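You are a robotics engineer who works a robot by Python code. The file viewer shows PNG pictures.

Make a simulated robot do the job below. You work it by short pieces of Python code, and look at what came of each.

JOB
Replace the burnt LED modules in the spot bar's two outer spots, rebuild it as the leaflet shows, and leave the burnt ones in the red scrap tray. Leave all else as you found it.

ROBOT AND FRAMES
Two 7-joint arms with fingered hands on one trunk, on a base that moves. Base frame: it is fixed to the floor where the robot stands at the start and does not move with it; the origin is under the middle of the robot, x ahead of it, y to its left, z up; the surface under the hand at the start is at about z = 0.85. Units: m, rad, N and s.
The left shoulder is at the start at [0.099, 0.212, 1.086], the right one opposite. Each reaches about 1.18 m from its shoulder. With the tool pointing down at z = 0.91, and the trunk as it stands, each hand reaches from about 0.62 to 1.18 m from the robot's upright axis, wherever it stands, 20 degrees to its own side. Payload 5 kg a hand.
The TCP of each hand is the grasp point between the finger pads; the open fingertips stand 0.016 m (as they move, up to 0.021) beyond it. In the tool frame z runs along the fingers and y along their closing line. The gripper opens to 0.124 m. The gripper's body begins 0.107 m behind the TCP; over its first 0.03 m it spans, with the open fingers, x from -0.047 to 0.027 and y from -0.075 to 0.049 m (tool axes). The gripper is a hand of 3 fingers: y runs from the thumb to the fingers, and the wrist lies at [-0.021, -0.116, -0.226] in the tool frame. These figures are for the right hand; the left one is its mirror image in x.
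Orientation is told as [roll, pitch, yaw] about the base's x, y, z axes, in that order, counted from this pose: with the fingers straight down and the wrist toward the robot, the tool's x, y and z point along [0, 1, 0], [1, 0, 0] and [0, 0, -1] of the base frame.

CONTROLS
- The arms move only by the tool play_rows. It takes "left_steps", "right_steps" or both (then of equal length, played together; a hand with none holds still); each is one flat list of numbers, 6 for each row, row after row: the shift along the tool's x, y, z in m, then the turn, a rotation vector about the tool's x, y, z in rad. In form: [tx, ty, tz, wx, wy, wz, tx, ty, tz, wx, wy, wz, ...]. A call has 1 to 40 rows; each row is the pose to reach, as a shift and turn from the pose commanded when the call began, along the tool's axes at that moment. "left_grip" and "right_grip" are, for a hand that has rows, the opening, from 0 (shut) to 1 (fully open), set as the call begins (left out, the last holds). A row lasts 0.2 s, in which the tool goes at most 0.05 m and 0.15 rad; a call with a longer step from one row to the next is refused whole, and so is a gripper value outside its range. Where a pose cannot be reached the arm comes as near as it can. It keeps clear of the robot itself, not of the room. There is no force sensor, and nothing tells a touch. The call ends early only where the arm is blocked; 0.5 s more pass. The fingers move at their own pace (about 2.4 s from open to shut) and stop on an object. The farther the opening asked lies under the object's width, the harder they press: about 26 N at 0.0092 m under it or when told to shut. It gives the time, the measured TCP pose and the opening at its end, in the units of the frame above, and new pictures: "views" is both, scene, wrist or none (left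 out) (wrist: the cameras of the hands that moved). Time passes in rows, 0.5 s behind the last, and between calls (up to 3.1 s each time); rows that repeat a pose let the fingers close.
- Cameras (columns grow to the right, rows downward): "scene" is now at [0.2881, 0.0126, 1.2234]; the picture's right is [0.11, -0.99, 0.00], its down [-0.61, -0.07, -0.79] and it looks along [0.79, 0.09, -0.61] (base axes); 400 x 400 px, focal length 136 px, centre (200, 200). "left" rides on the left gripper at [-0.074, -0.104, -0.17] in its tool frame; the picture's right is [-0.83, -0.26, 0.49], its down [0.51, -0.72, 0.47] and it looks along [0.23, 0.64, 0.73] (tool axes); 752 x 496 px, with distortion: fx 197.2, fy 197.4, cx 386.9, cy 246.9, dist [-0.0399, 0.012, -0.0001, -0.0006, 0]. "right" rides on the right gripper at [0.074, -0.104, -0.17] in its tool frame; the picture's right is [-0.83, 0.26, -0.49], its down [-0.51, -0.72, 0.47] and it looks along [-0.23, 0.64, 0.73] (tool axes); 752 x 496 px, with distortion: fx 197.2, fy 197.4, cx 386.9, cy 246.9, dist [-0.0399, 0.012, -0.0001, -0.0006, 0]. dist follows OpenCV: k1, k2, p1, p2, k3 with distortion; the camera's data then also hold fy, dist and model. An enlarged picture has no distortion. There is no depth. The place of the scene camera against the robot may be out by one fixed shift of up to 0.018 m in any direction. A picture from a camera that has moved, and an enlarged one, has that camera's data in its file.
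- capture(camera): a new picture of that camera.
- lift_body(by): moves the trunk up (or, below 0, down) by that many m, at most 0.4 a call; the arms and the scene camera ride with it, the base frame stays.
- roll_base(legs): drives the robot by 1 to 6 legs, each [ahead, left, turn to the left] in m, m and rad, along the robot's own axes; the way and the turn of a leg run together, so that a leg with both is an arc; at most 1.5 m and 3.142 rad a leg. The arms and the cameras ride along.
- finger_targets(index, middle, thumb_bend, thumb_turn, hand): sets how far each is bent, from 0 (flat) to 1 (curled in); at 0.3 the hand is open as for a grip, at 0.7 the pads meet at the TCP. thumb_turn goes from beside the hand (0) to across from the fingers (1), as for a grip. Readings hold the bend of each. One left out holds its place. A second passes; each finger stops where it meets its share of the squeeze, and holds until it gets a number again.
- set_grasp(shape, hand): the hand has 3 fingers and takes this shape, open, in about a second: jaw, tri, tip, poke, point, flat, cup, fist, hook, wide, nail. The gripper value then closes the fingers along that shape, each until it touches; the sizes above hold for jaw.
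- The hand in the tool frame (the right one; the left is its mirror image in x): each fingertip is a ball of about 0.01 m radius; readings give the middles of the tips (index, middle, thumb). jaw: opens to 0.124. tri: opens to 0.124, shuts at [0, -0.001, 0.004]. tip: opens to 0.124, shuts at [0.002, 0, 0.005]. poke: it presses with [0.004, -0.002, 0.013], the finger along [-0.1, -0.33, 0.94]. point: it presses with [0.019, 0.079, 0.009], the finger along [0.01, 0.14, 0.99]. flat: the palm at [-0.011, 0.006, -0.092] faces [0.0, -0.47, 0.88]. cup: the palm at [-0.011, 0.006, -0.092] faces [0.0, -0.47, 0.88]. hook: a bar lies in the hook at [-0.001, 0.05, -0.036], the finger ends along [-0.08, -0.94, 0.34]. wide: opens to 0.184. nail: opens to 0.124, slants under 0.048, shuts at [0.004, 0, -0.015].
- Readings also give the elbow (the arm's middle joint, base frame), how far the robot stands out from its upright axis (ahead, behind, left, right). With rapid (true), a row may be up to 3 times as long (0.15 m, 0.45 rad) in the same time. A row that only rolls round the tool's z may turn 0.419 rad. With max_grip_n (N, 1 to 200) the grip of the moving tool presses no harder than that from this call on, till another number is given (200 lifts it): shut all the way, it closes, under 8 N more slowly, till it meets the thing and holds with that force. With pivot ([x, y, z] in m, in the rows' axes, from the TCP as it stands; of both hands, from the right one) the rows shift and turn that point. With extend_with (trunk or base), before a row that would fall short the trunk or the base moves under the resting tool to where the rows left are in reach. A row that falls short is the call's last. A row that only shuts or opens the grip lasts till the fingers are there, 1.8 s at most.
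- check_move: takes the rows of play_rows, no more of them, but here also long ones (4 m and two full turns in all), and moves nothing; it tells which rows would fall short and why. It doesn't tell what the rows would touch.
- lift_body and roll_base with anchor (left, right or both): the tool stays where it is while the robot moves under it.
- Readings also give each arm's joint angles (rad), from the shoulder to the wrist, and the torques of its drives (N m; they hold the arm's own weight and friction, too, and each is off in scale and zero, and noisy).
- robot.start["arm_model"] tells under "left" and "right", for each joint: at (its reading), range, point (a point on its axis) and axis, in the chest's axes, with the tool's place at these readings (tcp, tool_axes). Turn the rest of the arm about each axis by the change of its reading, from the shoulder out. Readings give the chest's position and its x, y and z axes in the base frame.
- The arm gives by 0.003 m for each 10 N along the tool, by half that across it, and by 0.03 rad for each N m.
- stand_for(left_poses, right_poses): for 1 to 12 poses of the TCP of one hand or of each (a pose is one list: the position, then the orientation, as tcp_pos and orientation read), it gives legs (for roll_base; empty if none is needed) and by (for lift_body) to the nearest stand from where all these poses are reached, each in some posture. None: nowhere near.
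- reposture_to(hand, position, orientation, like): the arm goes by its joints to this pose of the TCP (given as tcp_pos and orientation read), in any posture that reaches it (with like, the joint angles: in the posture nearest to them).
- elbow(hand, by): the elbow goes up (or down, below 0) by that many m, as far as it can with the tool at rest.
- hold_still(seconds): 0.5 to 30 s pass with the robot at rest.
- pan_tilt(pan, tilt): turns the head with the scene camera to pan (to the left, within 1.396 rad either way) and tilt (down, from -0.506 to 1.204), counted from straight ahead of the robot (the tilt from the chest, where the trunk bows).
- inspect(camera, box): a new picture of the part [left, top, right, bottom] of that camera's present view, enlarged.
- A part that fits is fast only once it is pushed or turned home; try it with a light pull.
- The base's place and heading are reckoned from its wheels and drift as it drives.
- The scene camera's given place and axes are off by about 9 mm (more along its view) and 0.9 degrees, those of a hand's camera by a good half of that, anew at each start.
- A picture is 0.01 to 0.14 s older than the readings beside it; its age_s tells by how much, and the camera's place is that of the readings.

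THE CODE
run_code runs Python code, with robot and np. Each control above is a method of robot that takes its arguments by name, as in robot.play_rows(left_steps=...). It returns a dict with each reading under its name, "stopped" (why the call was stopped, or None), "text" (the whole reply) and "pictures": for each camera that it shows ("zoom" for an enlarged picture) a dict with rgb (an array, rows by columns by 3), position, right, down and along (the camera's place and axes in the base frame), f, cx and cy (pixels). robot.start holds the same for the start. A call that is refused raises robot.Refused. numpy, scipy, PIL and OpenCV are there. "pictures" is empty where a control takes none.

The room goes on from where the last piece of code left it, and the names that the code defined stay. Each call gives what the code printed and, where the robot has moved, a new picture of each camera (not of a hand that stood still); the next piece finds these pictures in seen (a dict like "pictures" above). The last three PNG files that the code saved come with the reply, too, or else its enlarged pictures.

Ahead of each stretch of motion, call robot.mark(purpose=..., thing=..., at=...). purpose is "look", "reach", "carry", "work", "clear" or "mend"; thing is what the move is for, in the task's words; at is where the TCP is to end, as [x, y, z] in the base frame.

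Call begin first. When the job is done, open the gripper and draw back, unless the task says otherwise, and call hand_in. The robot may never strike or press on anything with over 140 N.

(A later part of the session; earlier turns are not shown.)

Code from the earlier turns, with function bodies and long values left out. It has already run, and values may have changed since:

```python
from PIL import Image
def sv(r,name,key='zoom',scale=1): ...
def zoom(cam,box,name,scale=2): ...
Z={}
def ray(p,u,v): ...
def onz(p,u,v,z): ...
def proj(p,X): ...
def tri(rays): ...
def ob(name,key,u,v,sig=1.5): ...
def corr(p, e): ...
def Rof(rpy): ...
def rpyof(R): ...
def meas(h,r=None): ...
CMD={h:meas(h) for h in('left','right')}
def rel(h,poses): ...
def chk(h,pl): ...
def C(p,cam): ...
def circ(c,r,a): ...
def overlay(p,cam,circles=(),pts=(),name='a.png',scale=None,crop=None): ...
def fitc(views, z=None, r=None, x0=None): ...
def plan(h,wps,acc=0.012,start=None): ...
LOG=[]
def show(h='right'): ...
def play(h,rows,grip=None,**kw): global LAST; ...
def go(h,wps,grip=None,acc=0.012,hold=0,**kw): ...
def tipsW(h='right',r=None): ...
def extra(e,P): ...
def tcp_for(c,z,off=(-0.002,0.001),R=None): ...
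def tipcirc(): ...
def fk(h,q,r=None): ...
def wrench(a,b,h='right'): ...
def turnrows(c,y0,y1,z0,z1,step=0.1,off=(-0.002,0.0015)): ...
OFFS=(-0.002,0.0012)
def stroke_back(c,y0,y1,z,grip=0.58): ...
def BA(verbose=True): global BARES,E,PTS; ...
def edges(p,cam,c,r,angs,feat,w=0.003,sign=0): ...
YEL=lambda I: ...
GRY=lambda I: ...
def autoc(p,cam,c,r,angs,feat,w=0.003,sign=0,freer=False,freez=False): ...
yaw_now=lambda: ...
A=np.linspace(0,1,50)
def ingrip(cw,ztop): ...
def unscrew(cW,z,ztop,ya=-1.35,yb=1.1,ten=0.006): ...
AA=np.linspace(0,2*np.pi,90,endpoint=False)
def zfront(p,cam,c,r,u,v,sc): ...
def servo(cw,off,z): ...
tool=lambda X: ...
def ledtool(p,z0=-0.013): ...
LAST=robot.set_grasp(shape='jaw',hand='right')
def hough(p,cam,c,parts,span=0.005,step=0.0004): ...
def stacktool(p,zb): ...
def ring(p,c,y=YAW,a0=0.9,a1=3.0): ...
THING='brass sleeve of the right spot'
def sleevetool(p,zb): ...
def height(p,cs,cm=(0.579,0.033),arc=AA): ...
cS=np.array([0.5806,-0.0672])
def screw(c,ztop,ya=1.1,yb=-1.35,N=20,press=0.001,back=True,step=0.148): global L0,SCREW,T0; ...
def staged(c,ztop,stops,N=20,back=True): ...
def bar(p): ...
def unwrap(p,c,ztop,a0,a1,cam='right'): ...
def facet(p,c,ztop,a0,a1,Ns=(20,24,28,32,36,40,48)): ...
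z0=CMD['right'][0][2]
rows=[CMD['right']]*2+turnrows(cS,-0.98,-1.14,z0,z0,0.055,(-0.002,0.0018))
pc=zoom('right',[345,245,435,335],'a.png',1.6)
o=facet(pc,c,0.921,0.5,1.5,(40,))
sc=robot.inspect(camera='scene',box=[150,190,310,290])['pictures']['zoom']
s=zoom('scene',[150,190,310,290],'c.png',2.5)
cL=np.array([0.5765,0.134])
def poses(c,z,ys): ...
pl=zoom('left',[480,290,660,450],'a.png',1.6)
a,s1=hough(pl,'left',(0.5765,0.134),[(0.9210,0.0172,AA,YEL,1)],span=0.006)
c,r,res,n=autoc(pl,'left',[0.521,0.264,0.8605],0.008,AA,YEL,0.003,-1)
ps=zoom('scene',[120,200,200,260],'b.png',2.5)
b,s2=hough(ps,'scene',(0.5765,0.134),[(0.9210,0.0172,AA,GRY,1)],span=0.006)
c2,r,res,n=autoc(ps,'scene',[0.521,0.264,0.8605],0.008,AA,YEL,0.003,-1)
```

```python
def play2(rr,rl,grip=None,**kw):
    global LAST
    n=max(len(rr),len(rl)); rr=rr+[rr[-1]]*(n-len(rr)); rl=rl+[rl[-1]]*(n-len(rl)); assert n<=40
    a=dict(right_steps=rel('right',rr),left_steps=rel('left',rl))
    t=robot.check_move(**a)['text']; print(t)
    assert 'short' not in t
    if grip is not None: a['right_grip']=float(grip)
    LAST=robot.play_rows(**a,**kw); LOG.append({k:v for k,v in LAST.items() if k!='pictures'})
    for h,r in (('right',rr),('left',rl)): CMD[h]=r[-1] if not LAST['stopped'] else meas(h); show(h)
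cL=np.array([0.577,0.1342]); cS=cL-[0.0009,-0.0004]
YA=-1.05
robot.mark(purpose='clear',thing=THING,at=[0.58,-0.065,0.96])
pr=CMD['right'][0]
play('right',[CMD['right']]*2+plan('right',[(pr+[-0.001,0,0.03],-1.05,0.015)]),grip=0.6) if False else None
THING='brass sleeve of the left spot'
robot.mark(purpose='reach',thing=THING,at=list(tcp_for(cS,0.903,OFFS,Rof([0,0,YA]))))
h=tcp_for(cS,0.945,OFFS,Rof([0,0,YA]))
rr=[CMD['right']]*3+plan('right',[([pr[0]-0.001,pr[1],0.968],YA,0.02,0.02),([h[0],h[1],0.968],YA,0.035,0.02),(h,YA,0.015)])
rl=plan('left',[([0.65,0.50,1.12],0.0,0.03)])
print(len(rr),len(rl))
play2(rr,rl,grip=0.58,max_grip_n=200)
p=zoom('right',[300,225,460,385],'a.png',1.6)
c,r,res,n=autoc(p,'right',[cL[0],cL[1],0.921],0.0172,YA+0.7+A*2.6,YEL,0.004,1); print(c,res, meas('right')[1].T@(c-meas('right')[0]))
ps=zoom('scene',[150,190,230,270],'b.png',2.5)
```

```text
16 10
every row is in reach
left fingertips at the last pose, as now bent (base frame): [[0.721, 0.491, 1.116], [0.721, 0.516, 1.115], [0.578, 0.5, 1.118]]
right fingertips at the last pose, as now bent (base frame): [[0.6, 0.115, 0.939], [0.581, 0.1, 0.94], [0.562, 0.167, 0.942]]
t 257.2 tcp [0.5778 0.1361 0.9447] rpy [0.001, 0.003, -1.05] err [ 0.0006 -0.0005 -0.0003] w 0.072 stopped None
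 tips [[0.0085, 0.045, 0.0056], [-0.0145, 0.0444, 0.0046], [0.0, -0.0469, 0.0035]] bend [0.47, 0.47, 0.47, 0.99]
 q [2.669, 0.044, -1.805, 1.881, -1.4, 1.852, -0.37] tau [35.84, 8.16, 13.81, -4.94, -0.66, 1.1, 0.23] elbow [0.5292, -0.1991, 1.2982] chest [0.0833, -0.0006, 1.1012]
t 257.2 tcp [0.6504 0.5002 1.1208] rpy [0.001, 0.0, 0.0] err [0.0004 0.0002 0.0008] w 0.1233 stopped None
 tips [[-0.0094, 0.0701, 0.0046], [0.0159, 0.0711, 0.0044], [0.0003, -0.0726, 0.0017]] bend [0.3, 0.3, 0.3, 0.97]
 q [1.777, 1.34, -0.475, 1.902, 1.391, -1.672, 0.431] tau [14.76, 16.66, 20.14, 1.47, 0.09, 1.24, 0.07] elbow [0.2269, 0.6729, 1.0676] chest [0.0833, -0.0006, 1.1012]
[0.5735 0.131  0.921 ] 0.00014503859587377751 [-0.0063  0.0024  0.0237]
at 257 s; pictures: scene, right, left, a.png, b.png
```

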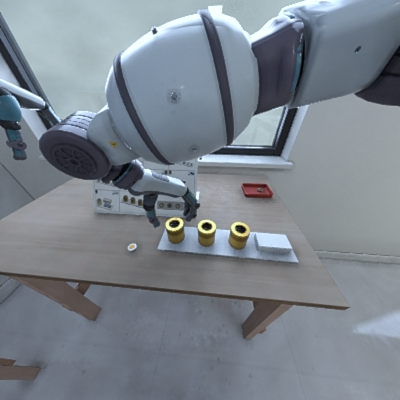

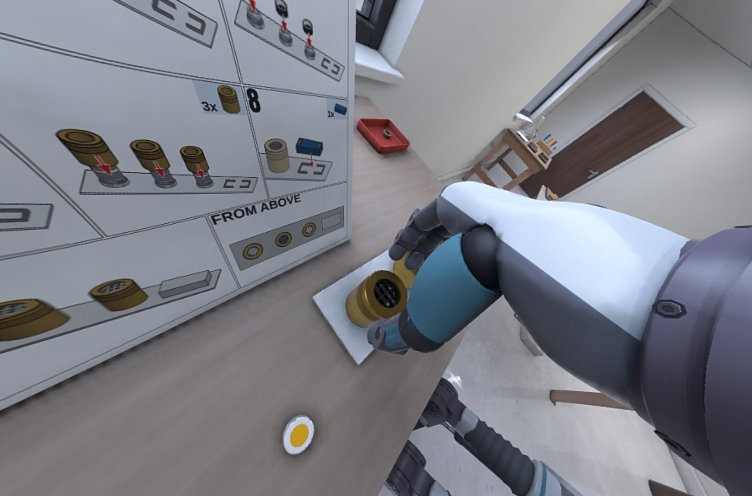

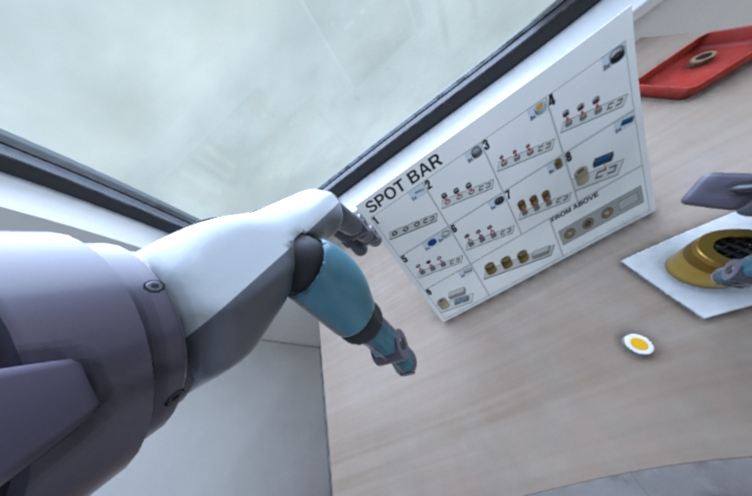

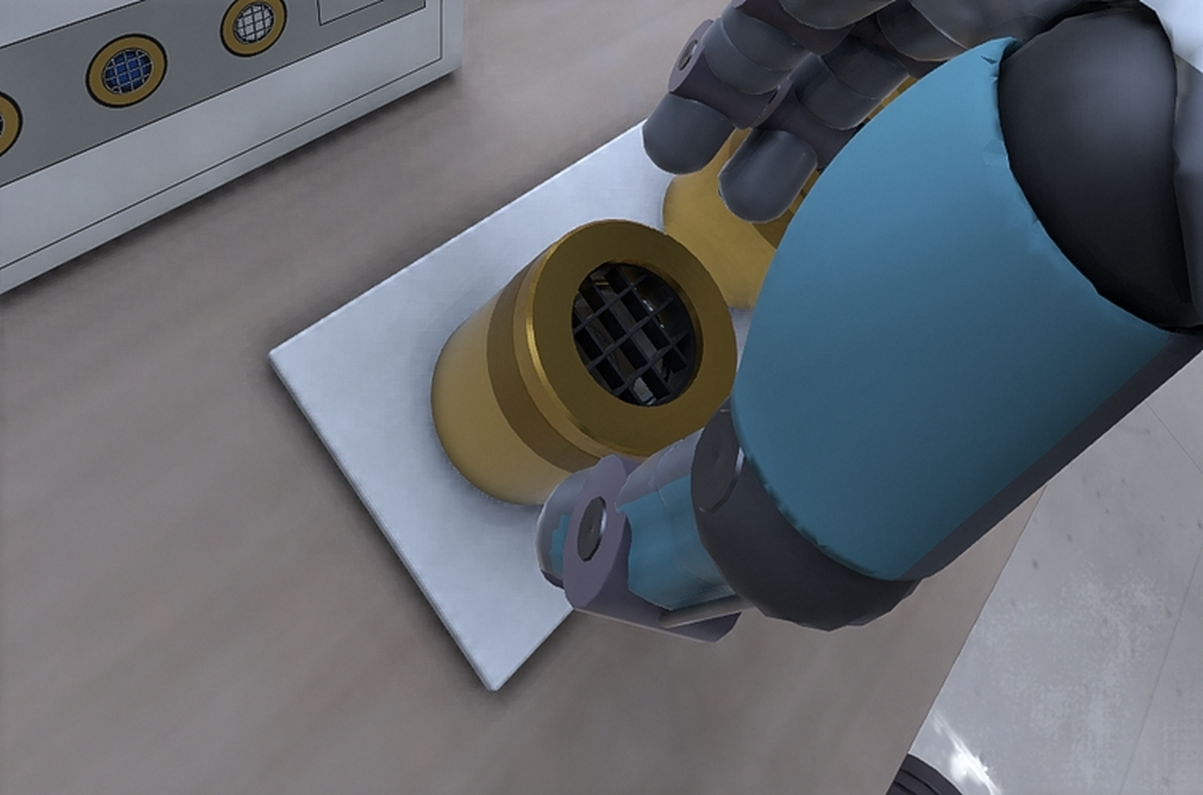

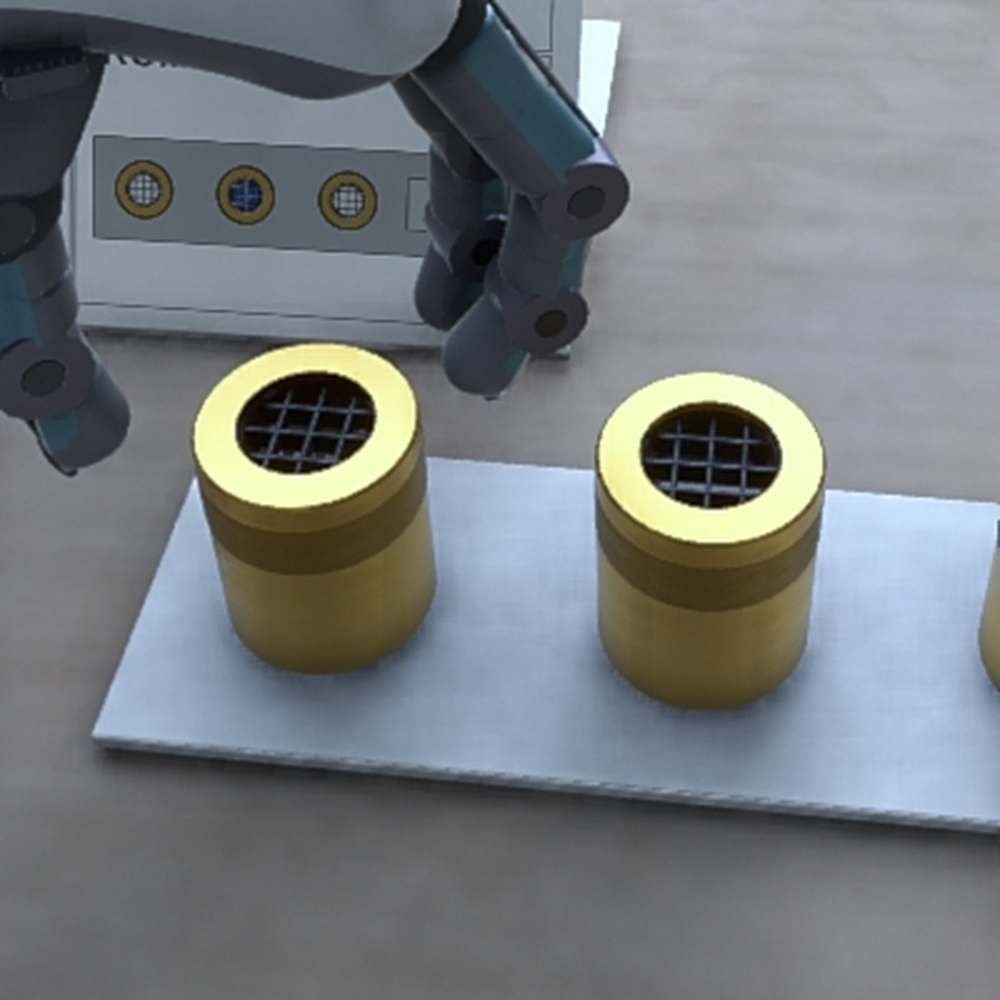

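```python
c,r,res,n=autoc(p,'right',[cL[0]-0.002,cL[1]-0.002,0.921],0.0172,AA,YEL,0.004,1,freez=True); print(c,res,n)
c1,r,res,n=autoc(p,'right',[cL[0]-0.002,cL[1]-0.002,0.921],0.0172,AA,YEL,0.004,1); print(c1,res,n)
print(hough(p,'right',c1,[(0.856,0.0278,YA+1.2+A*1.6,YEL,-1)],span=0.005))
pm,Rm=meas('right'); tips=[pm+Rm@np.array(t) for t in LAST['right_fingertips']]; print(tips)
overlay(p,'right',[list(c1)+[0.0172],list(c1)+[0.028],[c1[0],c1[1],0.856,0.028]],tips,'a.png')
overlay(ps,'scene',[[cL[0],cL[1],0.921,0.0172],[cL[0],cL[1],0.856,0.028]],tips,'b.png')
print(hough(ps,'scene',cL,[(0.9210,0.0172,AA,GRY,1)],span=0.006))
pw=robot.inspect(camera='right',box=[250,380,370,480])['pictures']['zoom']
print(autoc(pw,'right',[0.521,0.262,0.8605],0.008,AA,YEL,0.004,-1))
```

```text
[0.5731 0.1319 0.9223] 0.0002491646050112803 90
[0.573  0.1311 0.921 ] 0.00024556169585336976 90
(array([0.5736, 0.1312]), np.float64(0.6061074216297507))
[array([0.6076, 0.1013, 0.939 ]), array([0.5873, 0.0904, 0.94  ]), array([0.5545, 0.1768, 0.9413])]
(array([0.577 , 0.1343]), np.float64(0.9827063256772568))
(array([0.5186, 0.2617, 0.8605]), 0.008, 8.248995586311939e-06, 90)
at 257 s; pictures: a.png, b.png
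```

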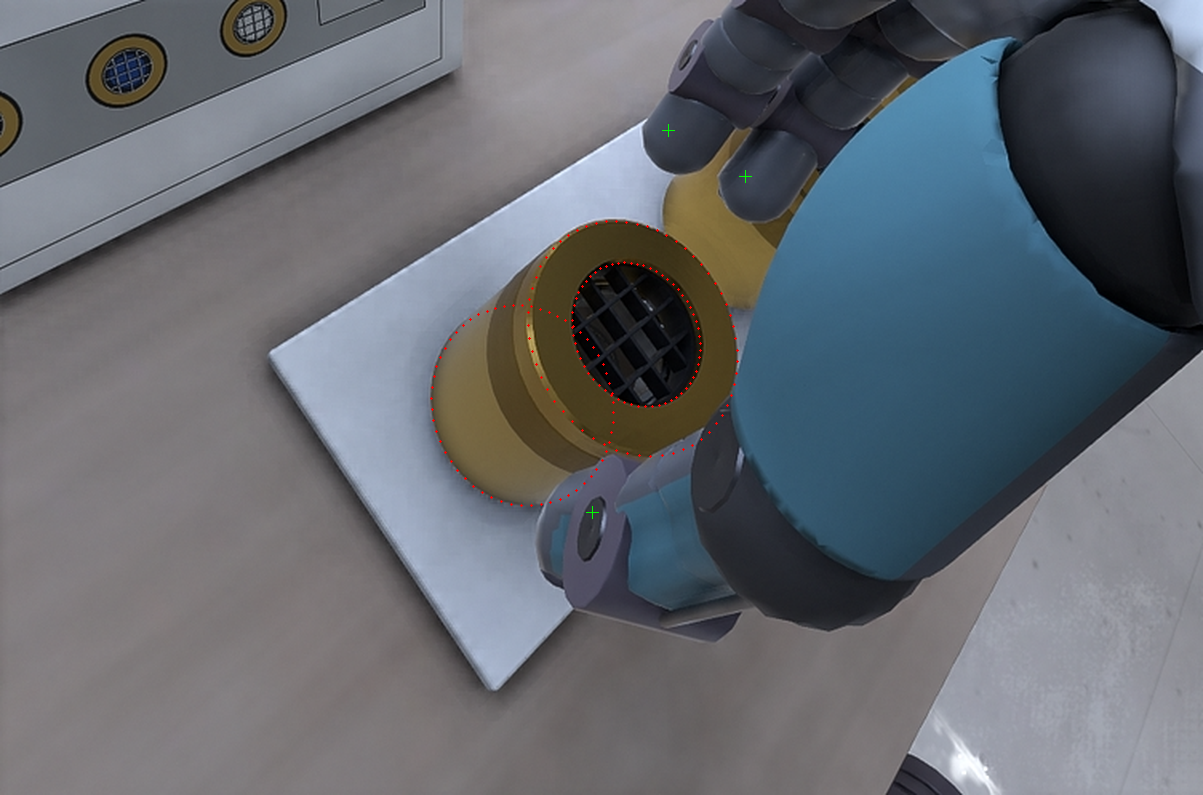

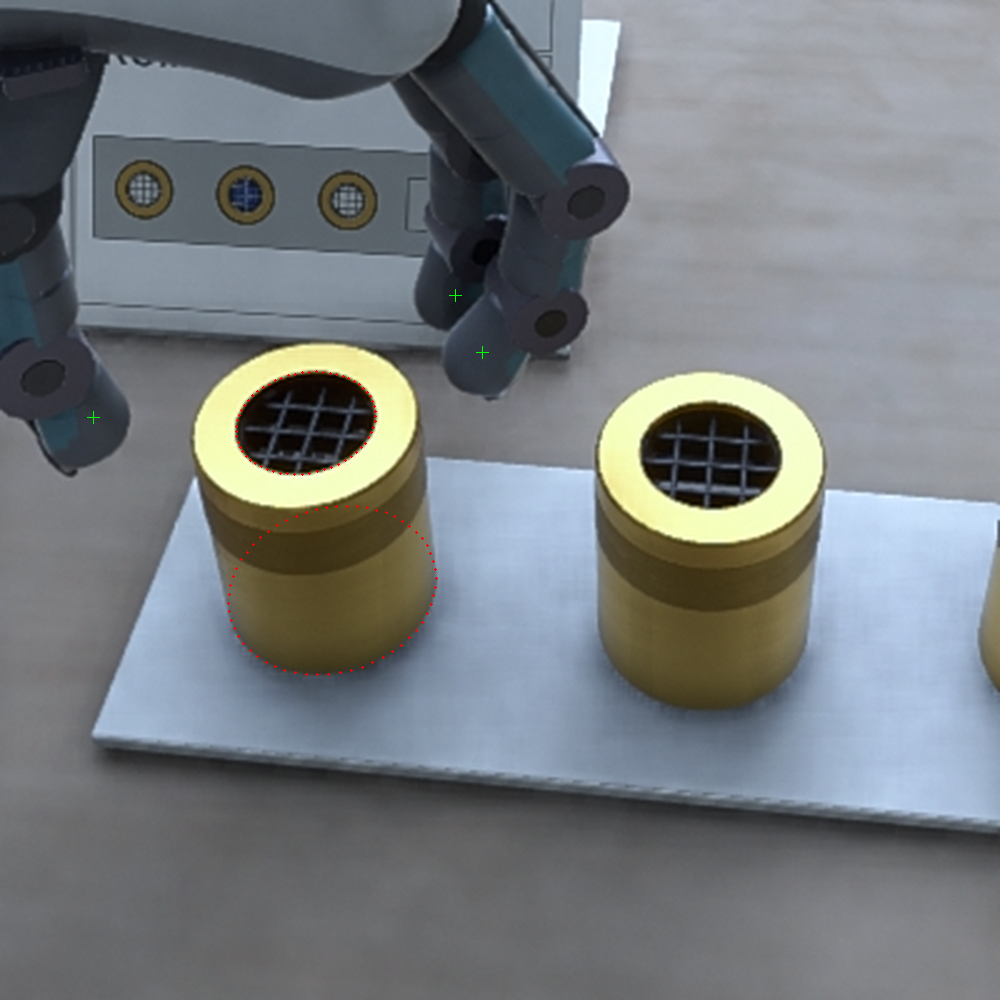

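```python
cL=np.array([0.5760,0.1335]); cS=cL-[0.0008,-0.0005]; OS=(-0.002,0.0015)
RA=Rof([0,0,YA]); g=tcp_for(cS,0.9035,OS,RA)
robot.mark(purpose='reach',thing=THING,at=list(g))
go('right',[(g,YA,0.012)],grip=0.56)
ps=zoom('scene',[150,190,230,270],'b.png',2.5)
robot.mark(purpose='work',thing=THING,at=list(g))
play('right',[CMD['right']],grip=0.0,max_grip_n=200)
T0=np.array(LAST['right_fingertips']); L0=LOG[-1]
c,off=ingrip(cL,0.921)
play('right',turnrows(cS,YA,YA+0.45,0.9035,0.9035,0.08,OS))
print('lag',LAST['right_orientation'][2]-(YA+0.45),(np.array(LAST['right_fingertips'])-T0)[:,0])
s=zoom('scene',[150,190,310,290],'c.png',2.5)
def bar2(p):
    a,s1=hough(p,'scene',(0.579,-0.0676),[(0.9205,0.0172,AA,GRY,1)],span=0.008)
    b,s2=hough(p,'scene',(0.578,0.033),[(0.9205,0.0172,AA,GRY,1)],span=0.008)
    return 'right',a,'mid',b,a-b,round(s1,2),round(s2,2)
print(bar2(s))
```

```text
t 258.7 tcp [0.5767 0.134  0.9035] rpy [0.001, 0.003, -1.05] err [ 0.0005 -0.0023  0.    ] w 0.0698 stopped None
 tips [[0.0076, 0.0439, 0.0048], [-0.0145, 0.0444, 0.0046], [0.0011, -0.0445, 0.005]] bend [0.48, 0.47, 0.47, 0.99]
 q [2.635, 0.026, -1.854, 1.897, -1.433, 1.808, -0.333] tau [36.45, 8.05, 13.77, -4.46, -0.65, 1.12, 0.21] elbow [0.5388, -0.1896, 1.2775] chest [0.082, -0.0009, 1.0981]
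t 260.6 tcp [0.5771 0.1353 0.9019] rpy [0.001, 0.003, -1.052] err [ 0.0009 -0.001  -0.0016] w 0.0468 stopped None
 tips [[0.0092, 0.0351, 0.0047], [-0.0157, 0.0347, 0.0059], [0.0002, -0.0316, 0.0036]] bend [0.54, 0.54, 0.56, 1.0]
 q [2.634, 0.026, -1.854, 1.897, -1.435, 1.808, -0.333] tau [37.36, 8.25, 14.28, -4.71, -0.5, 1.3, 0.15] elbow [0.5388, -0.1896, 1.2775] chest [0.0821, -0.0007, 1.098]
centre [0.575  0.1307 0.921 ] off [-0.0041  0.0029 -0.0191] 9.085295711446992e-05
t 262.8 tcp [0.5746 0.1365 0.9018] rpy [0.002, -0.001, -0.599] err [-0.0005  0.     -0.0017] w 0.0457 stopped None
 tips [[0.0092, 0.0351, 0.0047], [-0.0157, 0.0347, 0.0059], [-0.0004, -0.0311, 0.0029]] bend [0.54, 0.54, 0.57, 1.0]
 q [2.646, 0.103, -1.843, 2.046, -1.669, 1.689, -0.665] tau [37.31, 6.44, 14.9, -4.95, -1.08, 1.17, 0.19] elbow [0.5364, -0.228, 1.283] chest [0.0822, -0.0008, 1.098]
lag 0.001000000000000112 [ 0.      0.     -0.0006]
('right', array([ 0.5792, -0.0681]), 'mid', array([0.5782, 0.0331]), array([ 0.001 , -0.1012]), np.float64(0.84), np.float64(0.84))
at 263 s; pictures: scene, right, b.png, c.png
```

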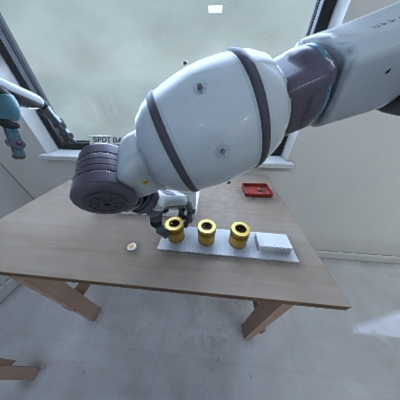

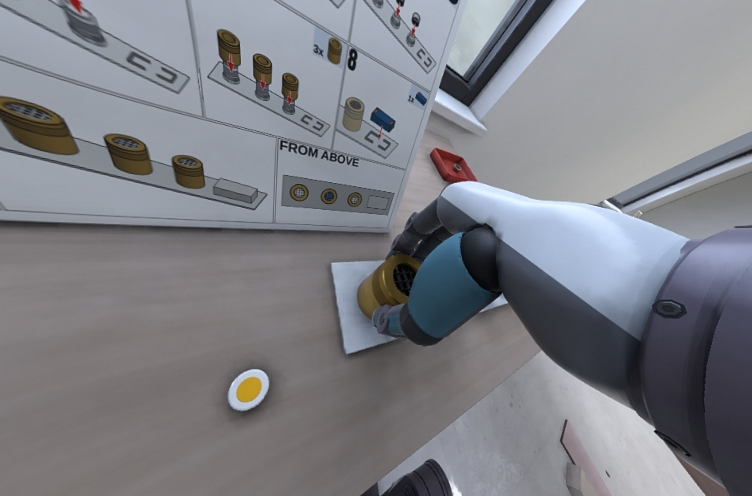

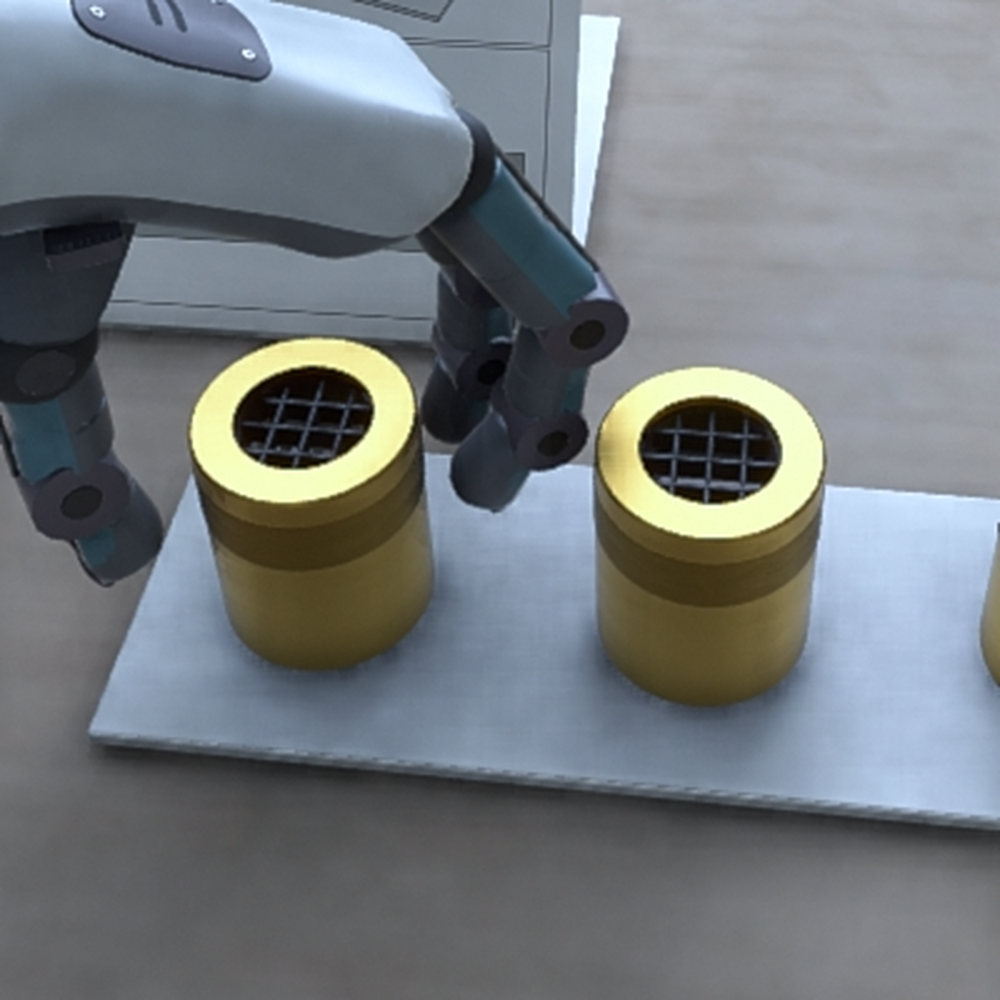

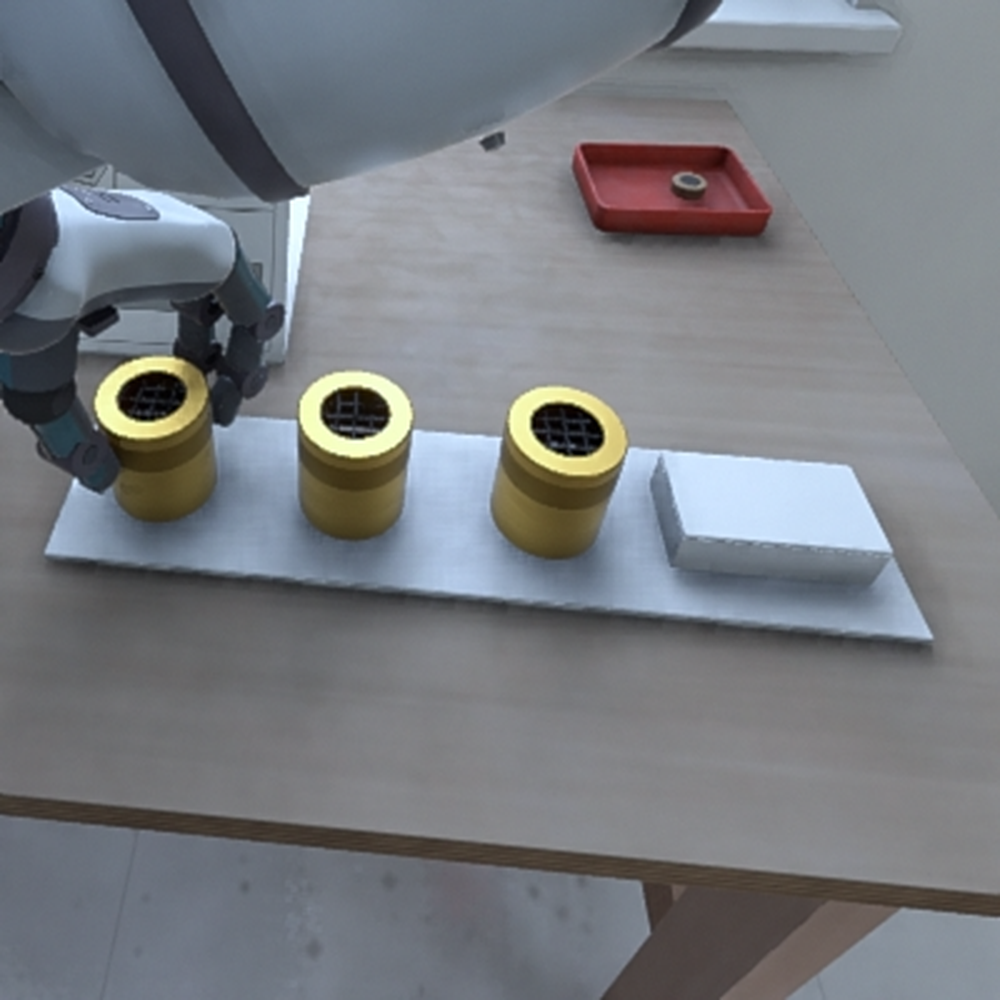

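```python
cL=np.array([0.5758,0.1328]); cS=cL-[0.0006,-0.0005]; YB=1.36
def back2(c,y1,z,grip=0.56):
    y0=yaw_now(); Rr=Rof([0,0,y0])
    rows=[(tcp_for(c,z,OS,Rr),Rr)]*3+turnrows(c,y0,y1,z,z,0.2,OS)
    t=robot.check_move(right_steps=rel('right',rows))['text']
    assert t.startswith('every row'),t
    robot.mark(purpose='reach',thing=THING,at=list(rows[-1][0]))
    play('right',rows,grip=grip)
def turn(c,y1,z1,step=0.148):
    rows=turnrows(c,yaw_now(),y1,CMD['right'][0][2],z1,step,OS)
    t=robot.check_move(right_steps=rel('right',rows))['text']
    assert t.startswith('every row'),t
    play('right',rows)
def close(N,at):
    robot.mark(purpose='work',thing=THING,at=list(at))
    play('right',[CMD['right']],grip=0.0,max_grip_n=N)
turn(cS,YB,0.9042); UNS=YB-YA
for k in range(3):
    zt=0.921+UNS/(2*np.pi)*0.002; z=zt-0.0175
    back2(cS,YA,z)
    ps=robot.inspect(camera='scene',box=[150,190,230,270])['pictures']['zoom']
    print('HEIGHT',UNS,height(ps,cL))
    close(22,tcp_for(cS,z+0.001,OS,Rof([0,0,YB])))
    turn(cS,YB,z+0.001); UNS+=YB-YA
    print('lag',LAST['right_orientation'][2]-YB)
s=zoom('scene',[150,190,310,290],'c.png',2.5)
```

```text
t 266.1 tcp [0.5734 0.1299 0.9031] rpy [-0.003, -0.003, 1.365] err [ 0.0005 -0.0024 -0.0011] w 0.0448 stopped None
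 tips [[0.0087, 0.0341, 0.0047], [-0.0149, 0.0341, 0.0042], [-0.0013, -0.0327, 0.0044]] bend [0.55, 0.54, 0.57, 1.0]
 q [2.498, 0.522, -1.799, 2.094, -1.532, 0.742, -2.906] tau [38.6, -0.78, 19.06, -4.24, -0.37, -2.88, 0.19] elbow [0.5139, -0.421, 1.2081] chest [0.0829, -0.0009, 1.1004]
t 270.7 tcp [0.5754 0.1354 0.9048] rpy [-0.001, 0.002, -1.055] err [-0.0008 -0.0002  0.0005] w 0.0694 stopped None
 tips [[0.0089, 0.0439, 0.0052], [-0.0149, 0.045, 0.0049], [-0.0015, -0.046, 0.0035]] bend [0.48, 0.47, 0.48, 1.0]
 q [2.595, 0.038, -1.817, 1.897, -1.457, 1.854, -0.326] tau [37.27, 6.68, 14.51, -4.27, -0.49, 1.27, 0.16] elbow [0.5453, -0.1973, 1.2624] chest [0.0826, -0.0002, 1.0994]
HEIGHT 2.41 (array([-0.0002,  0.1018]), np.float64(0.98), np.float64(0.98))
t 272.5 tcp [0.5752 0.1354 0.9046] rpy [-0.003, 0.0, -1.05] err [-0.001  -0.0002  0.0003] w 0.048 stopped None
 tips [[0.0085, 0.0359, 0.0051], [-0.0161, 0.0354, 0.0048], [0.0003, -0.0333, 0.0029]] bend [0.53, 0.54, 0.56, 1.0]
 q [2.595, 0.038, -1.819, 1.897, -1.459, 1.854, -0.332] tau [37.9, 6.81, 14.21, -4.41, -0.6, 1.31, 0.19] elbow [0.5453, -0.1973, 1.2624] chest [0.0826, -0.0006, 1.0994]
t 276.5 tcp [0.5743 0.1317 0.9052] rpy [0.0, 0.001, 1.363] err [ 0.0014 -0.0006 -0.0001] w 0.0458 stopped None
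 tips [[0.0085, 0.0349, 0.0048], [-0.0164, 0.0324, 0.0048], [-0.0016, -0.033, 0.0041]] bend [0.54, 0.55, 0.56, 1.0]
 q [2.51, 0.518, -1.805, 2.091, -1.515, 0.74, -2.911] tau [36.93, -2.44, 18.48, -1.91, 0.27, -2.79, 0.42] elbow [0.5138, -0.4174, 1.2098] chest [0.0824, -0.0, 1.0984]
lag 0.0029999999999998916
t 281.3 tcp [0.5747 0.1343 0.9051] rpy [-0.001, 0.0, -1.048] err [-0.0015 -0.0013  0.0001] w 0.0696 stopped None
 tips [[0.0074, 0.0441, 0.0053], [-0.0155, 0.0438, 0.0051], [0.0008, -0.0459, 0.0044]] bend [0.48, 0.48, 0.47, 1.0]
 q [2.597, 0.038, -1.82, 1.899, -1.457, 1.852, -0.332] tau [37.25, 7.12, 14.17, -3.86, -0.6, 1.12, 0.22] elbow [0.5447, -0.1947, 1.2651] chest [0.0823, 0.0001, 1.0989]
HEIGHT 4.82 (array([0.0005, 0.1021]), np.float64(0.98), np.float64(0.98))
t 283.3 tcp [0.5747 0.1346 0.9047] rpy [-0.001, 0.0, -1.048] err [-0.0015 -0.001  -0.0003] w 0.0478 stopped None
 tips [[0.0089, 0.0352, 0.0045], [-0.0157, 0.0352, 0.0047], [0.0011, -0.0318, 0.0034]] bend [0.54, 0.54, 0.56, 1.0]
 q [2.597, 0.037, -1.822, 1.897, -1.459, 1.852, -0.33] tau [37.86, 7.54, 14.86, -4.62, -0.76, 1.1, 0.18] elbow [0.5433, -0.1956, 1.2629] chest [0.0823, 0.0002, 1.0989]
t 287.2 tcp [0.5745 0.1298 0.9057] rpy [-0.006, -0.006, 1.364] err [ 0.0016 -0.0025 -0.0003] w 0.0462 stopped None
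 tips [[0.0096, 0.0342, 0.0056], [-0.0159, 0.0339, 0.0055], [0.0018, -0.0334, 0.0041]] bend [0.54, 0.55, 0.57, 1.0]
 q [2.47, 0.527, -1.763, 2.093, -1.545, 0.773, -2.906] tau [37.76, -2.64, 18.7, -2.59, 0.1, -3.01, 0.29] elbow [0.5154, -0.4209, 1.193] chest [0.0836, -0.001, 1.099]
lag 0.0040000000000000036
t 292.3 tcp [0.5756 0.1356 0.9066] rpy [0.001, -0.001, -1.049] err [-0.0006  0.      0.0008] w 0.0693 stopped None
 tips [[0.0084, 0.0436, 0.0055], [-0.0162, 0.0438, 0.0043], [0.0004, -0.0465, 0.0025]] bend [0.48, 0.48, 0.48, 1.0]
 q [2.616, 0.033, -1.834, 1.897, -1.447, 1.834, -0.332] tau [36.97, 6.88, 13.99, -4.27, -0.6, 1.2, 0.15] elbow [0.5398, -0.1917, 1.2701] chest [0.0824, -0.0003, 1.0975]
HEIGHT 7.23 (array([0.0011, 0.1024]), np.float64(0.98), np.float64(0.98))
t 293.8 tcp [0.5756 0.1352 0.9062] rpy [0.0, -0.001, -1.049] err [-0.0006 -0.0004  0.0004] w 0.0495 stopped None
 tips [[0.0087, 0.0355, 0.0054], [-0.0147, 0.0346, 0.0045], [-0.0001, -0.0331, 0.003]] bend [0.53, 0.54, 0.55, 1.0]
 q [2.616, 0.033, -1.834, 1.899, -1.447, 1.834, -0.332] tau [37.04, 7.65, 14.43, -4.53, -0.75, 1.05, 0.25] elbow [0.5398, -0.1917, 1.2701] chest [0.0826, -0.0006, 1.0974]
t 297.7 tcp [0.5741 0.1301 0.9061] rpy [-0.001, -0.002, 1.362] err [ 0.0012 -0.0022 -0.0007] w 0.0464 stopped None
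 tips [[0.0076, 0.0346, 0.0056], [-0.0153, 0.0327, 0.0051], [0.0002, -0.0336, 0.0034]] bend [0.54, 0.55, 0.56, 1.0]
 q [2.489, 0.525, -1.773, 2.093, -1.529, 0.764, -2.904] tau [36.53, -1.37, 18.87, -2.79, 0.02, -2.89, 0.31] elbow [0.5134, -0.4211, 1.1987] chest [0.0836, -0.0014, 1.0973]
lag 0.0020000000000000018
at 298 s; pictures: scene, right, c.png
```

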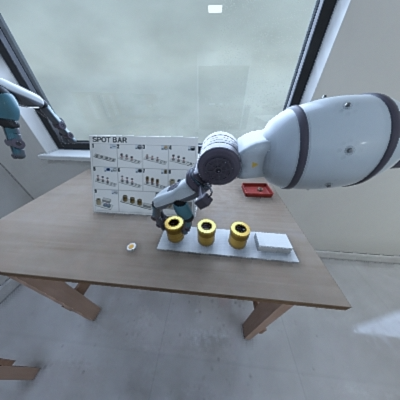

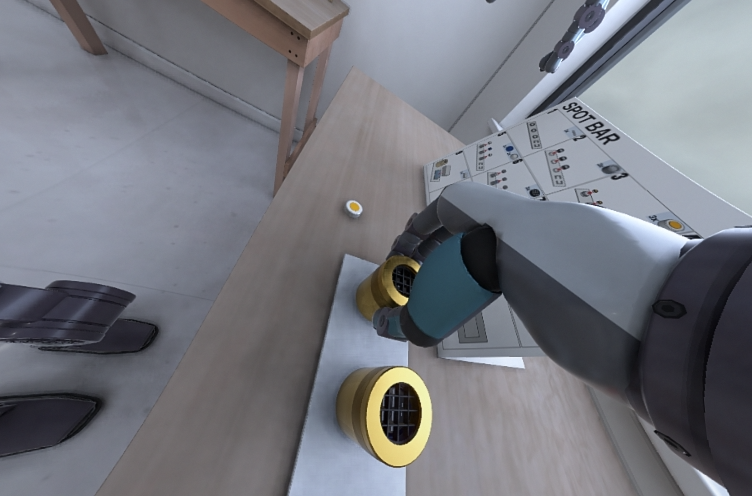

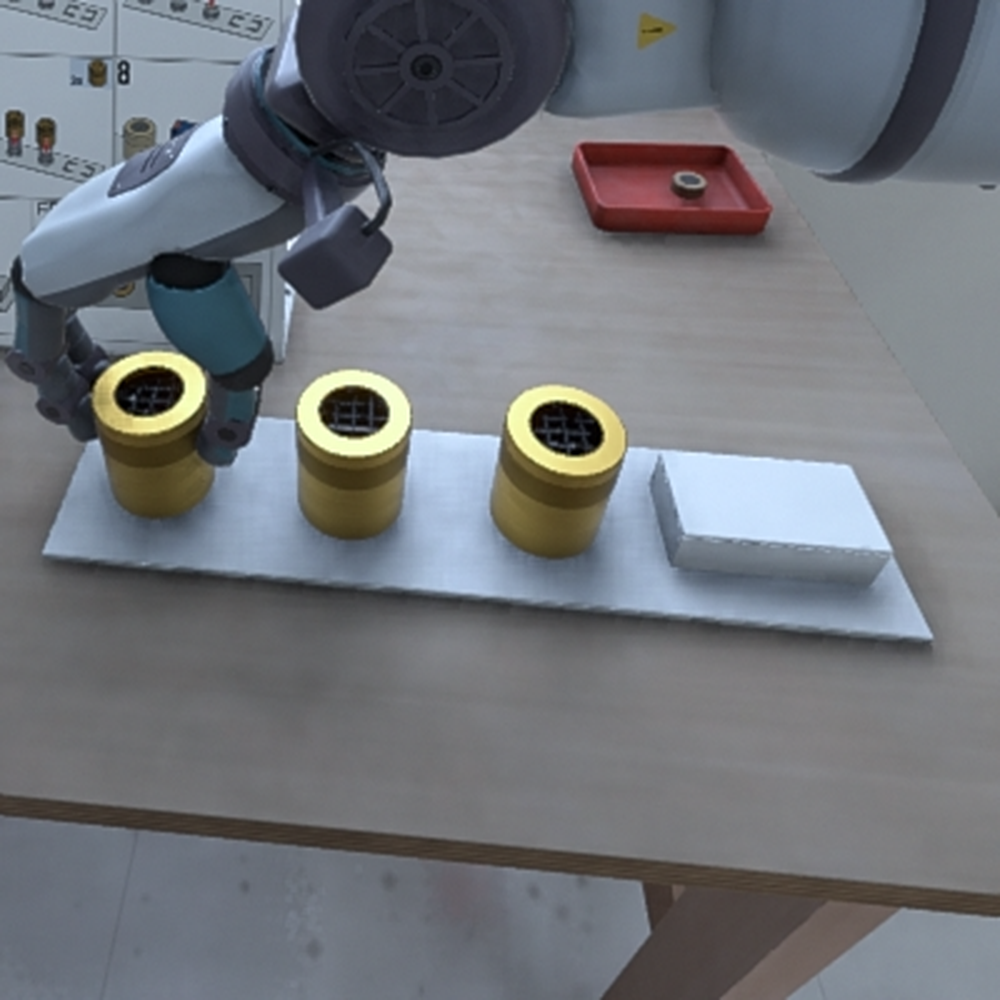

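```python
cS=np.array([0.5758,0.1337])
for k in range(3):
    zt=0.921+UNS/(2*np.pi)*0.002; z=zt-0.0175
    back2(cS,YA,z)
    ps=robot.inspect(camera='scene',box=[150,190,230,270])['pictures']['zoom']
    print('HEIGHT',UNS,height(ps,cL))
    close(22,tcp_for(cS,z+0.001,OS,Rof([0,0,YB])))
    turn(cS,YB,z+0.001); UNS+=YB-YA
    print('lag',LAST['right_orientation'][2]-YB)
s=zoom('scene',[150,190,230,270],'c.png',2.5); print('HEIGHT',UNS,height(s,cL))
```

```text
t 302.5 tcp [0.5772 0.1363 0.9058] rpy [0.003, -0.003, -1.051] err [ 0.0004  0.0003 -0.0008] w 0.0693 stopped None
 tips [[0.0078, 0.0445, 0.0049], [-0.015, 0.0441, 0.0047], [0.0004, -0.0464, 0.0039]] bend [0.48, 0.47, 0.48, 1.0]
 q [2.62, 0.031, -1.834, 1.897, -1.445, 1.834, -0.332] tau [37.23, 6.55, 14.16, -4.66, -0.51, 1.27, 0.16] elbow [0.5404, -0.192, 1.2707] chest [0.0833, -0.0004, 1.0976]
HEIGHT 9.64 (array([0.0019, 0.1027]), np.float64(0.98), np.float64(0.98))
t 304.5 tcp [0.5766 0.1363 0.9058] rpy [0.002, -0.003, -1.05] err [-0.0002  0.0003 -0.0008] w 0.0479 stopped None
 tips [[0.0087, 0.036, 0.0049], [-0.0158, 0.0358, 0.0046], [0.0002, -0.031, 0.0032]] bend [0.53, 0.54, 0.56, 1.0]
 q [2.62, 0.03, -1.834, 1.897, -1.447, 1.834, -0.333] tau [37.65, 7.32, 13.9, -4.69, -0.56, 1.4, 0.19] elbow [0.5404, -0.192, 1.2707] chest [0.0831, -0.0, 1.0976]
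t 308.3 tcp [0.5736 0.1303 0.9072] rpy [-0.002, 0.001, 1.356] err [ 0.0001 -0.0024 -0.0004] w 0.047 stopped None
 tips [[0.0096, 0.0338, 0.0036], [-0.0177, 0.0345, 0.0043], [0.0009, -0.0321, 0.0032]] bend [0.54, 0.55, 0.56, 1.0]
 q [2.492, 0.524, -1.772, 2.093, -1.527, 0.77, -2.901] tau [37.73, -2.14, 18.37, -3.79, -0.58, -2.82, 0.42] elbow [0.5144, -0.4196, 1.2004] chest [0.0838, -0.0012, 1.096]
lag -0.0040000000000000036
t 313.1 tcp [0.5773 0.1352 0.9069] rpy [0.005, -0.002, -1.05] err [ 0.0005 -0.0008 -0.0004] w 0.0695 stopped None
 tips [[0.0087, 0.0456, 0.0044], [-0.0149, 0.0434, 0.0051], [0.0008, -0.046, 0.0033]] bend [0.48, 0.48, 0.48, 1.0]
 q [2.602, 0.035, -1.819, 1.895, -1.457, 1.855, -0.33] tau [37.19, 6.3, 14.14, -4.37, -0.68, 1.23, 0.16] elbow [0.5444, -0.1949, 1.2629] chest [0.0827, 0.0007, 1.0997]
HEIGHT 12.05 (array([0.0027, 0.103 ]), np.float64(0.97), np.float64(0.98))
t 314.6 tcp [0.5776 0.1354 0.9064] rpy [0.001, -0.004, -1.049] err [ 0.0008 -0.0006 -0.0009] w 0.0508 stopped None
 tips [[0.0086, 0.036, 0.004], [-0.0148, 0.0356, 0.0039], [-0.0004, -0.0329, 0.0031]] bend [0.54, 0.53, 0.55, 1.0]
 q [2.601, 0.035, -1.819, 1.897, -1.459, 1.854, -0.332] tau [37.19, 6.53, 14.35, -4.58, -0.55, 1.28, 0.2] elbow [0.5438, -0.1954, 1.2654] chest [0.0831, 0.0009, 1.0996]
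t 318.5 tcp [0.5735 0.1324 0.9082] rpy [0.002, -0.004, 1.363] err [-0.     -0.0003 -0.0001] w 0.0476 stopped None
 tips [[0.0088, 0.0328, 0.0037], [-0.0156, 0.0337, 0.0044], [0.0009, -0.033, 0.0027]] bend [0.55, 0.55, 0.55, 1.0]
 q [2.47, 0.529, -1.749, 2.091, -1.531, 0.785, -2.911] tau [38.23, -1.06, 18.06, -4.02, -0.73, -2.25, 0.26] elbow [0.5164, -0.4253, 1.1942] chest [0.0827, -0.0011, 1.0967]
lag 0.0029999999999998916
t 323.2 tcp [0.5774 0.1362 0.908 ] rpy [0.004, -0.002, -1.05] err [ 0.0006  0.0002 -0.0001] w 0.0681 stopped None
 tips [[0.0081, 0.0443, 0.0046], [-0.0157, 0.0442, 0.0036], [0.0002, -0.0469, 0.0036]] bend [0.48, 0.48, 0.49, 1.0]
 q [2.616, 0.033, -1.827, 1.895, -1.449, 1.841, -0.332] tau [36.63, 6.97, 13.8, -4.54, -0.53, 1.29, 0.2] elbow [0.5402, -0.1918, 1.2723] chest [0.0821, -0.0001, 1.0975]
HEIGHT 14.46 (array([0.0034, 0.1032]), np.float64(0.97), np.float64(0.98))
t 325.2 tcp [0.5772 0.1359 0.9076] rpy [0.002, -0.006, -1.047] err [ 0.0004 -0.0001 -0.0005] w 0.0484 stopped None
 tips [[0.0084, 0.0365, 0.0052], [-0.0155, 0.0363, 0.0035], [-0.0001, -0.0317, 0.003]] bend [0.53, 0.54, 0.56, 1.0]
 q [2.616, 0.031, -1.827, 1.895, -1.449, 1.843, -0.335] tau [37.36, 8.2, 14.02, -4.58, -0.58, 1.32, 0.21] elbow [0.5409, -0.1905, 1.2712] chest [0.0822, -0.0003, 1.0975]
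t 329.1 tcp [0.5726 0.1307 0.9095] rpy [-0.002, -0.003, 1.36] err [-0.0009 -0.002   0.0004] w 0.0468 stopped None
 tips [[0.0082, 0.0338, 0.0035], [-0.0166, 0.0342, 0.0037], [0.0008, -0.0332, 0.0046]] bend [0.54, 0.55, 0.57, 1.0]
 q [2.48, 0.527, -1.756, 2.093, -1.529, 0.78, -2.904] tau [38.27, -1.66, 17.89, -3.13, -0.46, -2.77, 0.24] elbow [0.5161, -0.4202, 1.196] chest [0.0829, -0.0005, 1.0956]
lag 0.0
HEIGHT 16.87 (array([0.0042, 0.1036]), np.float64(0.97), np.float64(0.98))
at 329 s; pictures: scene, c.png
```

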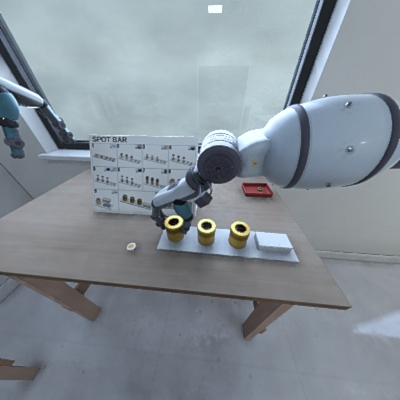

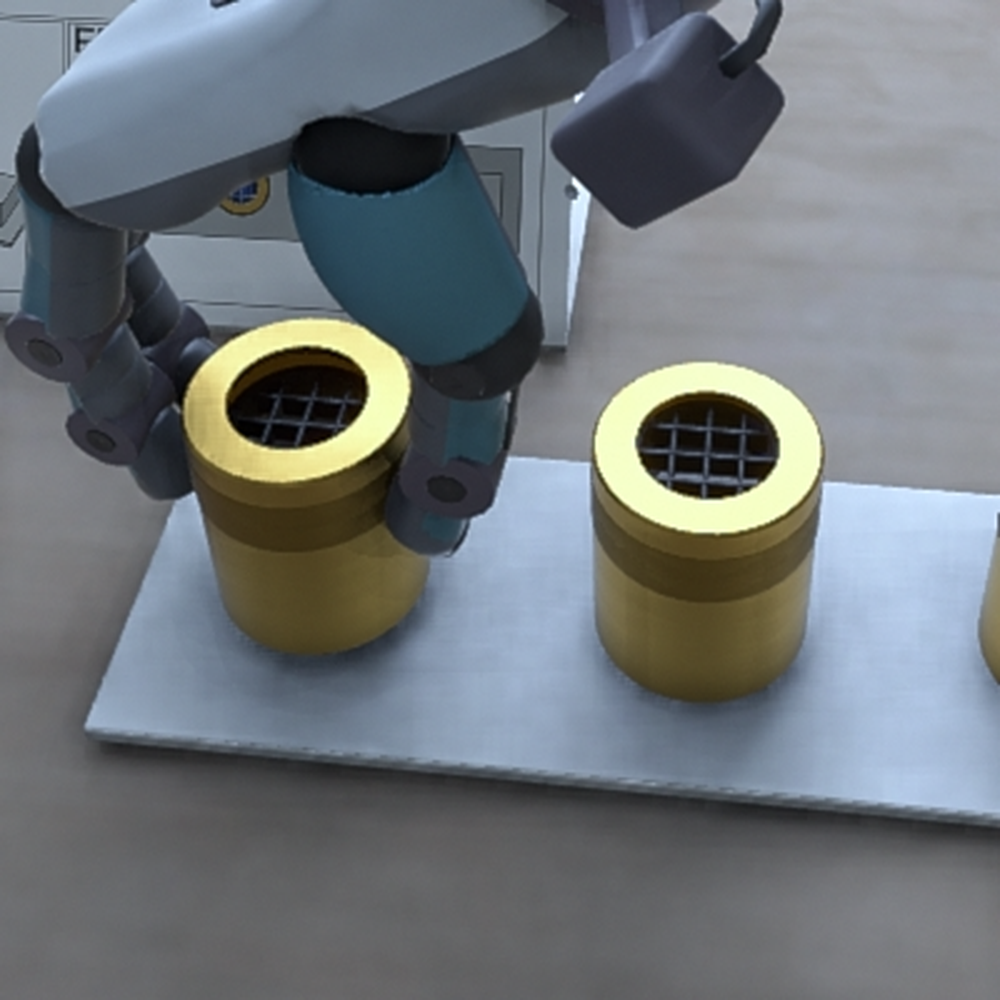

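```python
zt=0.921+UNS/(2*np.pi)*0.002; z=zt-0.0175
back2(cS,YA,z)
close(22,tcp_for(cS,z+0.005,OS,Rof([0,0,YB])))
rows=turnrows(cS,YA,0.6,z,z+0.002,0.148,OS)+turnrows(cS,0.6,1.39,z+0.002,z+0.0052,0.135,OS)
print(robot.check_move(right_steps=rel('right',rows))['text'])
play('right',rows); UNS+=1.39-YA
print('ez',meas('right')[0][2]-CMD['right'][0][2])
s=zoom('scene',[150,190,230,270],'c.png',2.5); print('HEIGHT',UNS,height(s,cL+[0.006,0.003]))
```

```text
t 334.0 tcp [0.5777 0.1356 0.9081] rpy [0.002, -0.003, -1.052] err [ 0.0009 -0.0004 -0.0008] w 0.0695 stopped None
 tips [[0.0082, 0.0445, 0.0045], [-0.0155, 0.0438, 0.005], [0.0001, -0.0459, 0.0039]] bend [0.48, 0.48, 0.47, 1.0]
 q [2.623, 0.031, -1.834, 1.894, -1.442, 1.834, -0.335] tau [37.09, 7.2, 13.93, -4.19, -0.54, 1.09, 0.21] elbow [0.5419, -0.1895, 1.2722] chest [0.0827, 0.0002, 1.098]
t 335.7 tcp [0.5768 0.1366 0.9075] rpy [0.003, -0.003, -1.05] err [ 0.      0.0006 -0.0014] w 0.0478 stopped None
 tips [[0.0084, 0.0359, 0.0054], [-0.0166, 0.0356, 0.0058], [0.0009, -0.032, 0.0038]] bend [0.53, 0.53, 0.56, 1.0]
 q [2.623, 0.03, -1.833, 1.895, -1.442, 1.834, -0.335] tau [37.19, 7.17, 13.79, -4.48, -0.39, 1.38, 0.2] elbow [0.5415, -0.1892, 1.2701] chest [0.0827, 0.0007, 1.098]
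every row is in reach
right fingertips at the last pose, as now bent (base frame): [[0.572, 0.169, 0.909], [0.596, 0.165, 0.909], [0.567, 0.102, 0.91]]
t 339.7 tcp [0.5734 0.1326 0.9127] rpy [0.003, 0.0, 1.391] err [-0.0002  0.     -0.0014] w 0.0452 stopped None
 tips [[0.0095, 0.0344, 0.0054], [-0.0148, 0.0356, 0.0055], [0.0013, -0.0323, 0.0042]] bend [0.54, 0.54, 0.57, 1.0]
 q [2.473, 0.524, -1.747, 2.077, -1.489, 0.789, -2.965] tau [38.04, 0.69, 17.31, -2.97, 0.07, -1.42, 0.21] elbow [0.5174, -0.4202, 1.1961] chest [0.0834, 0.0006, 1.099]
ez -0.0013698877799206421
HEIGHT 19.310000000000002 (array([0.0105, 0.1077]), np.float64(0.93), np.float64(0.98))
at 340 s; pictures: scene, right, c.png
```

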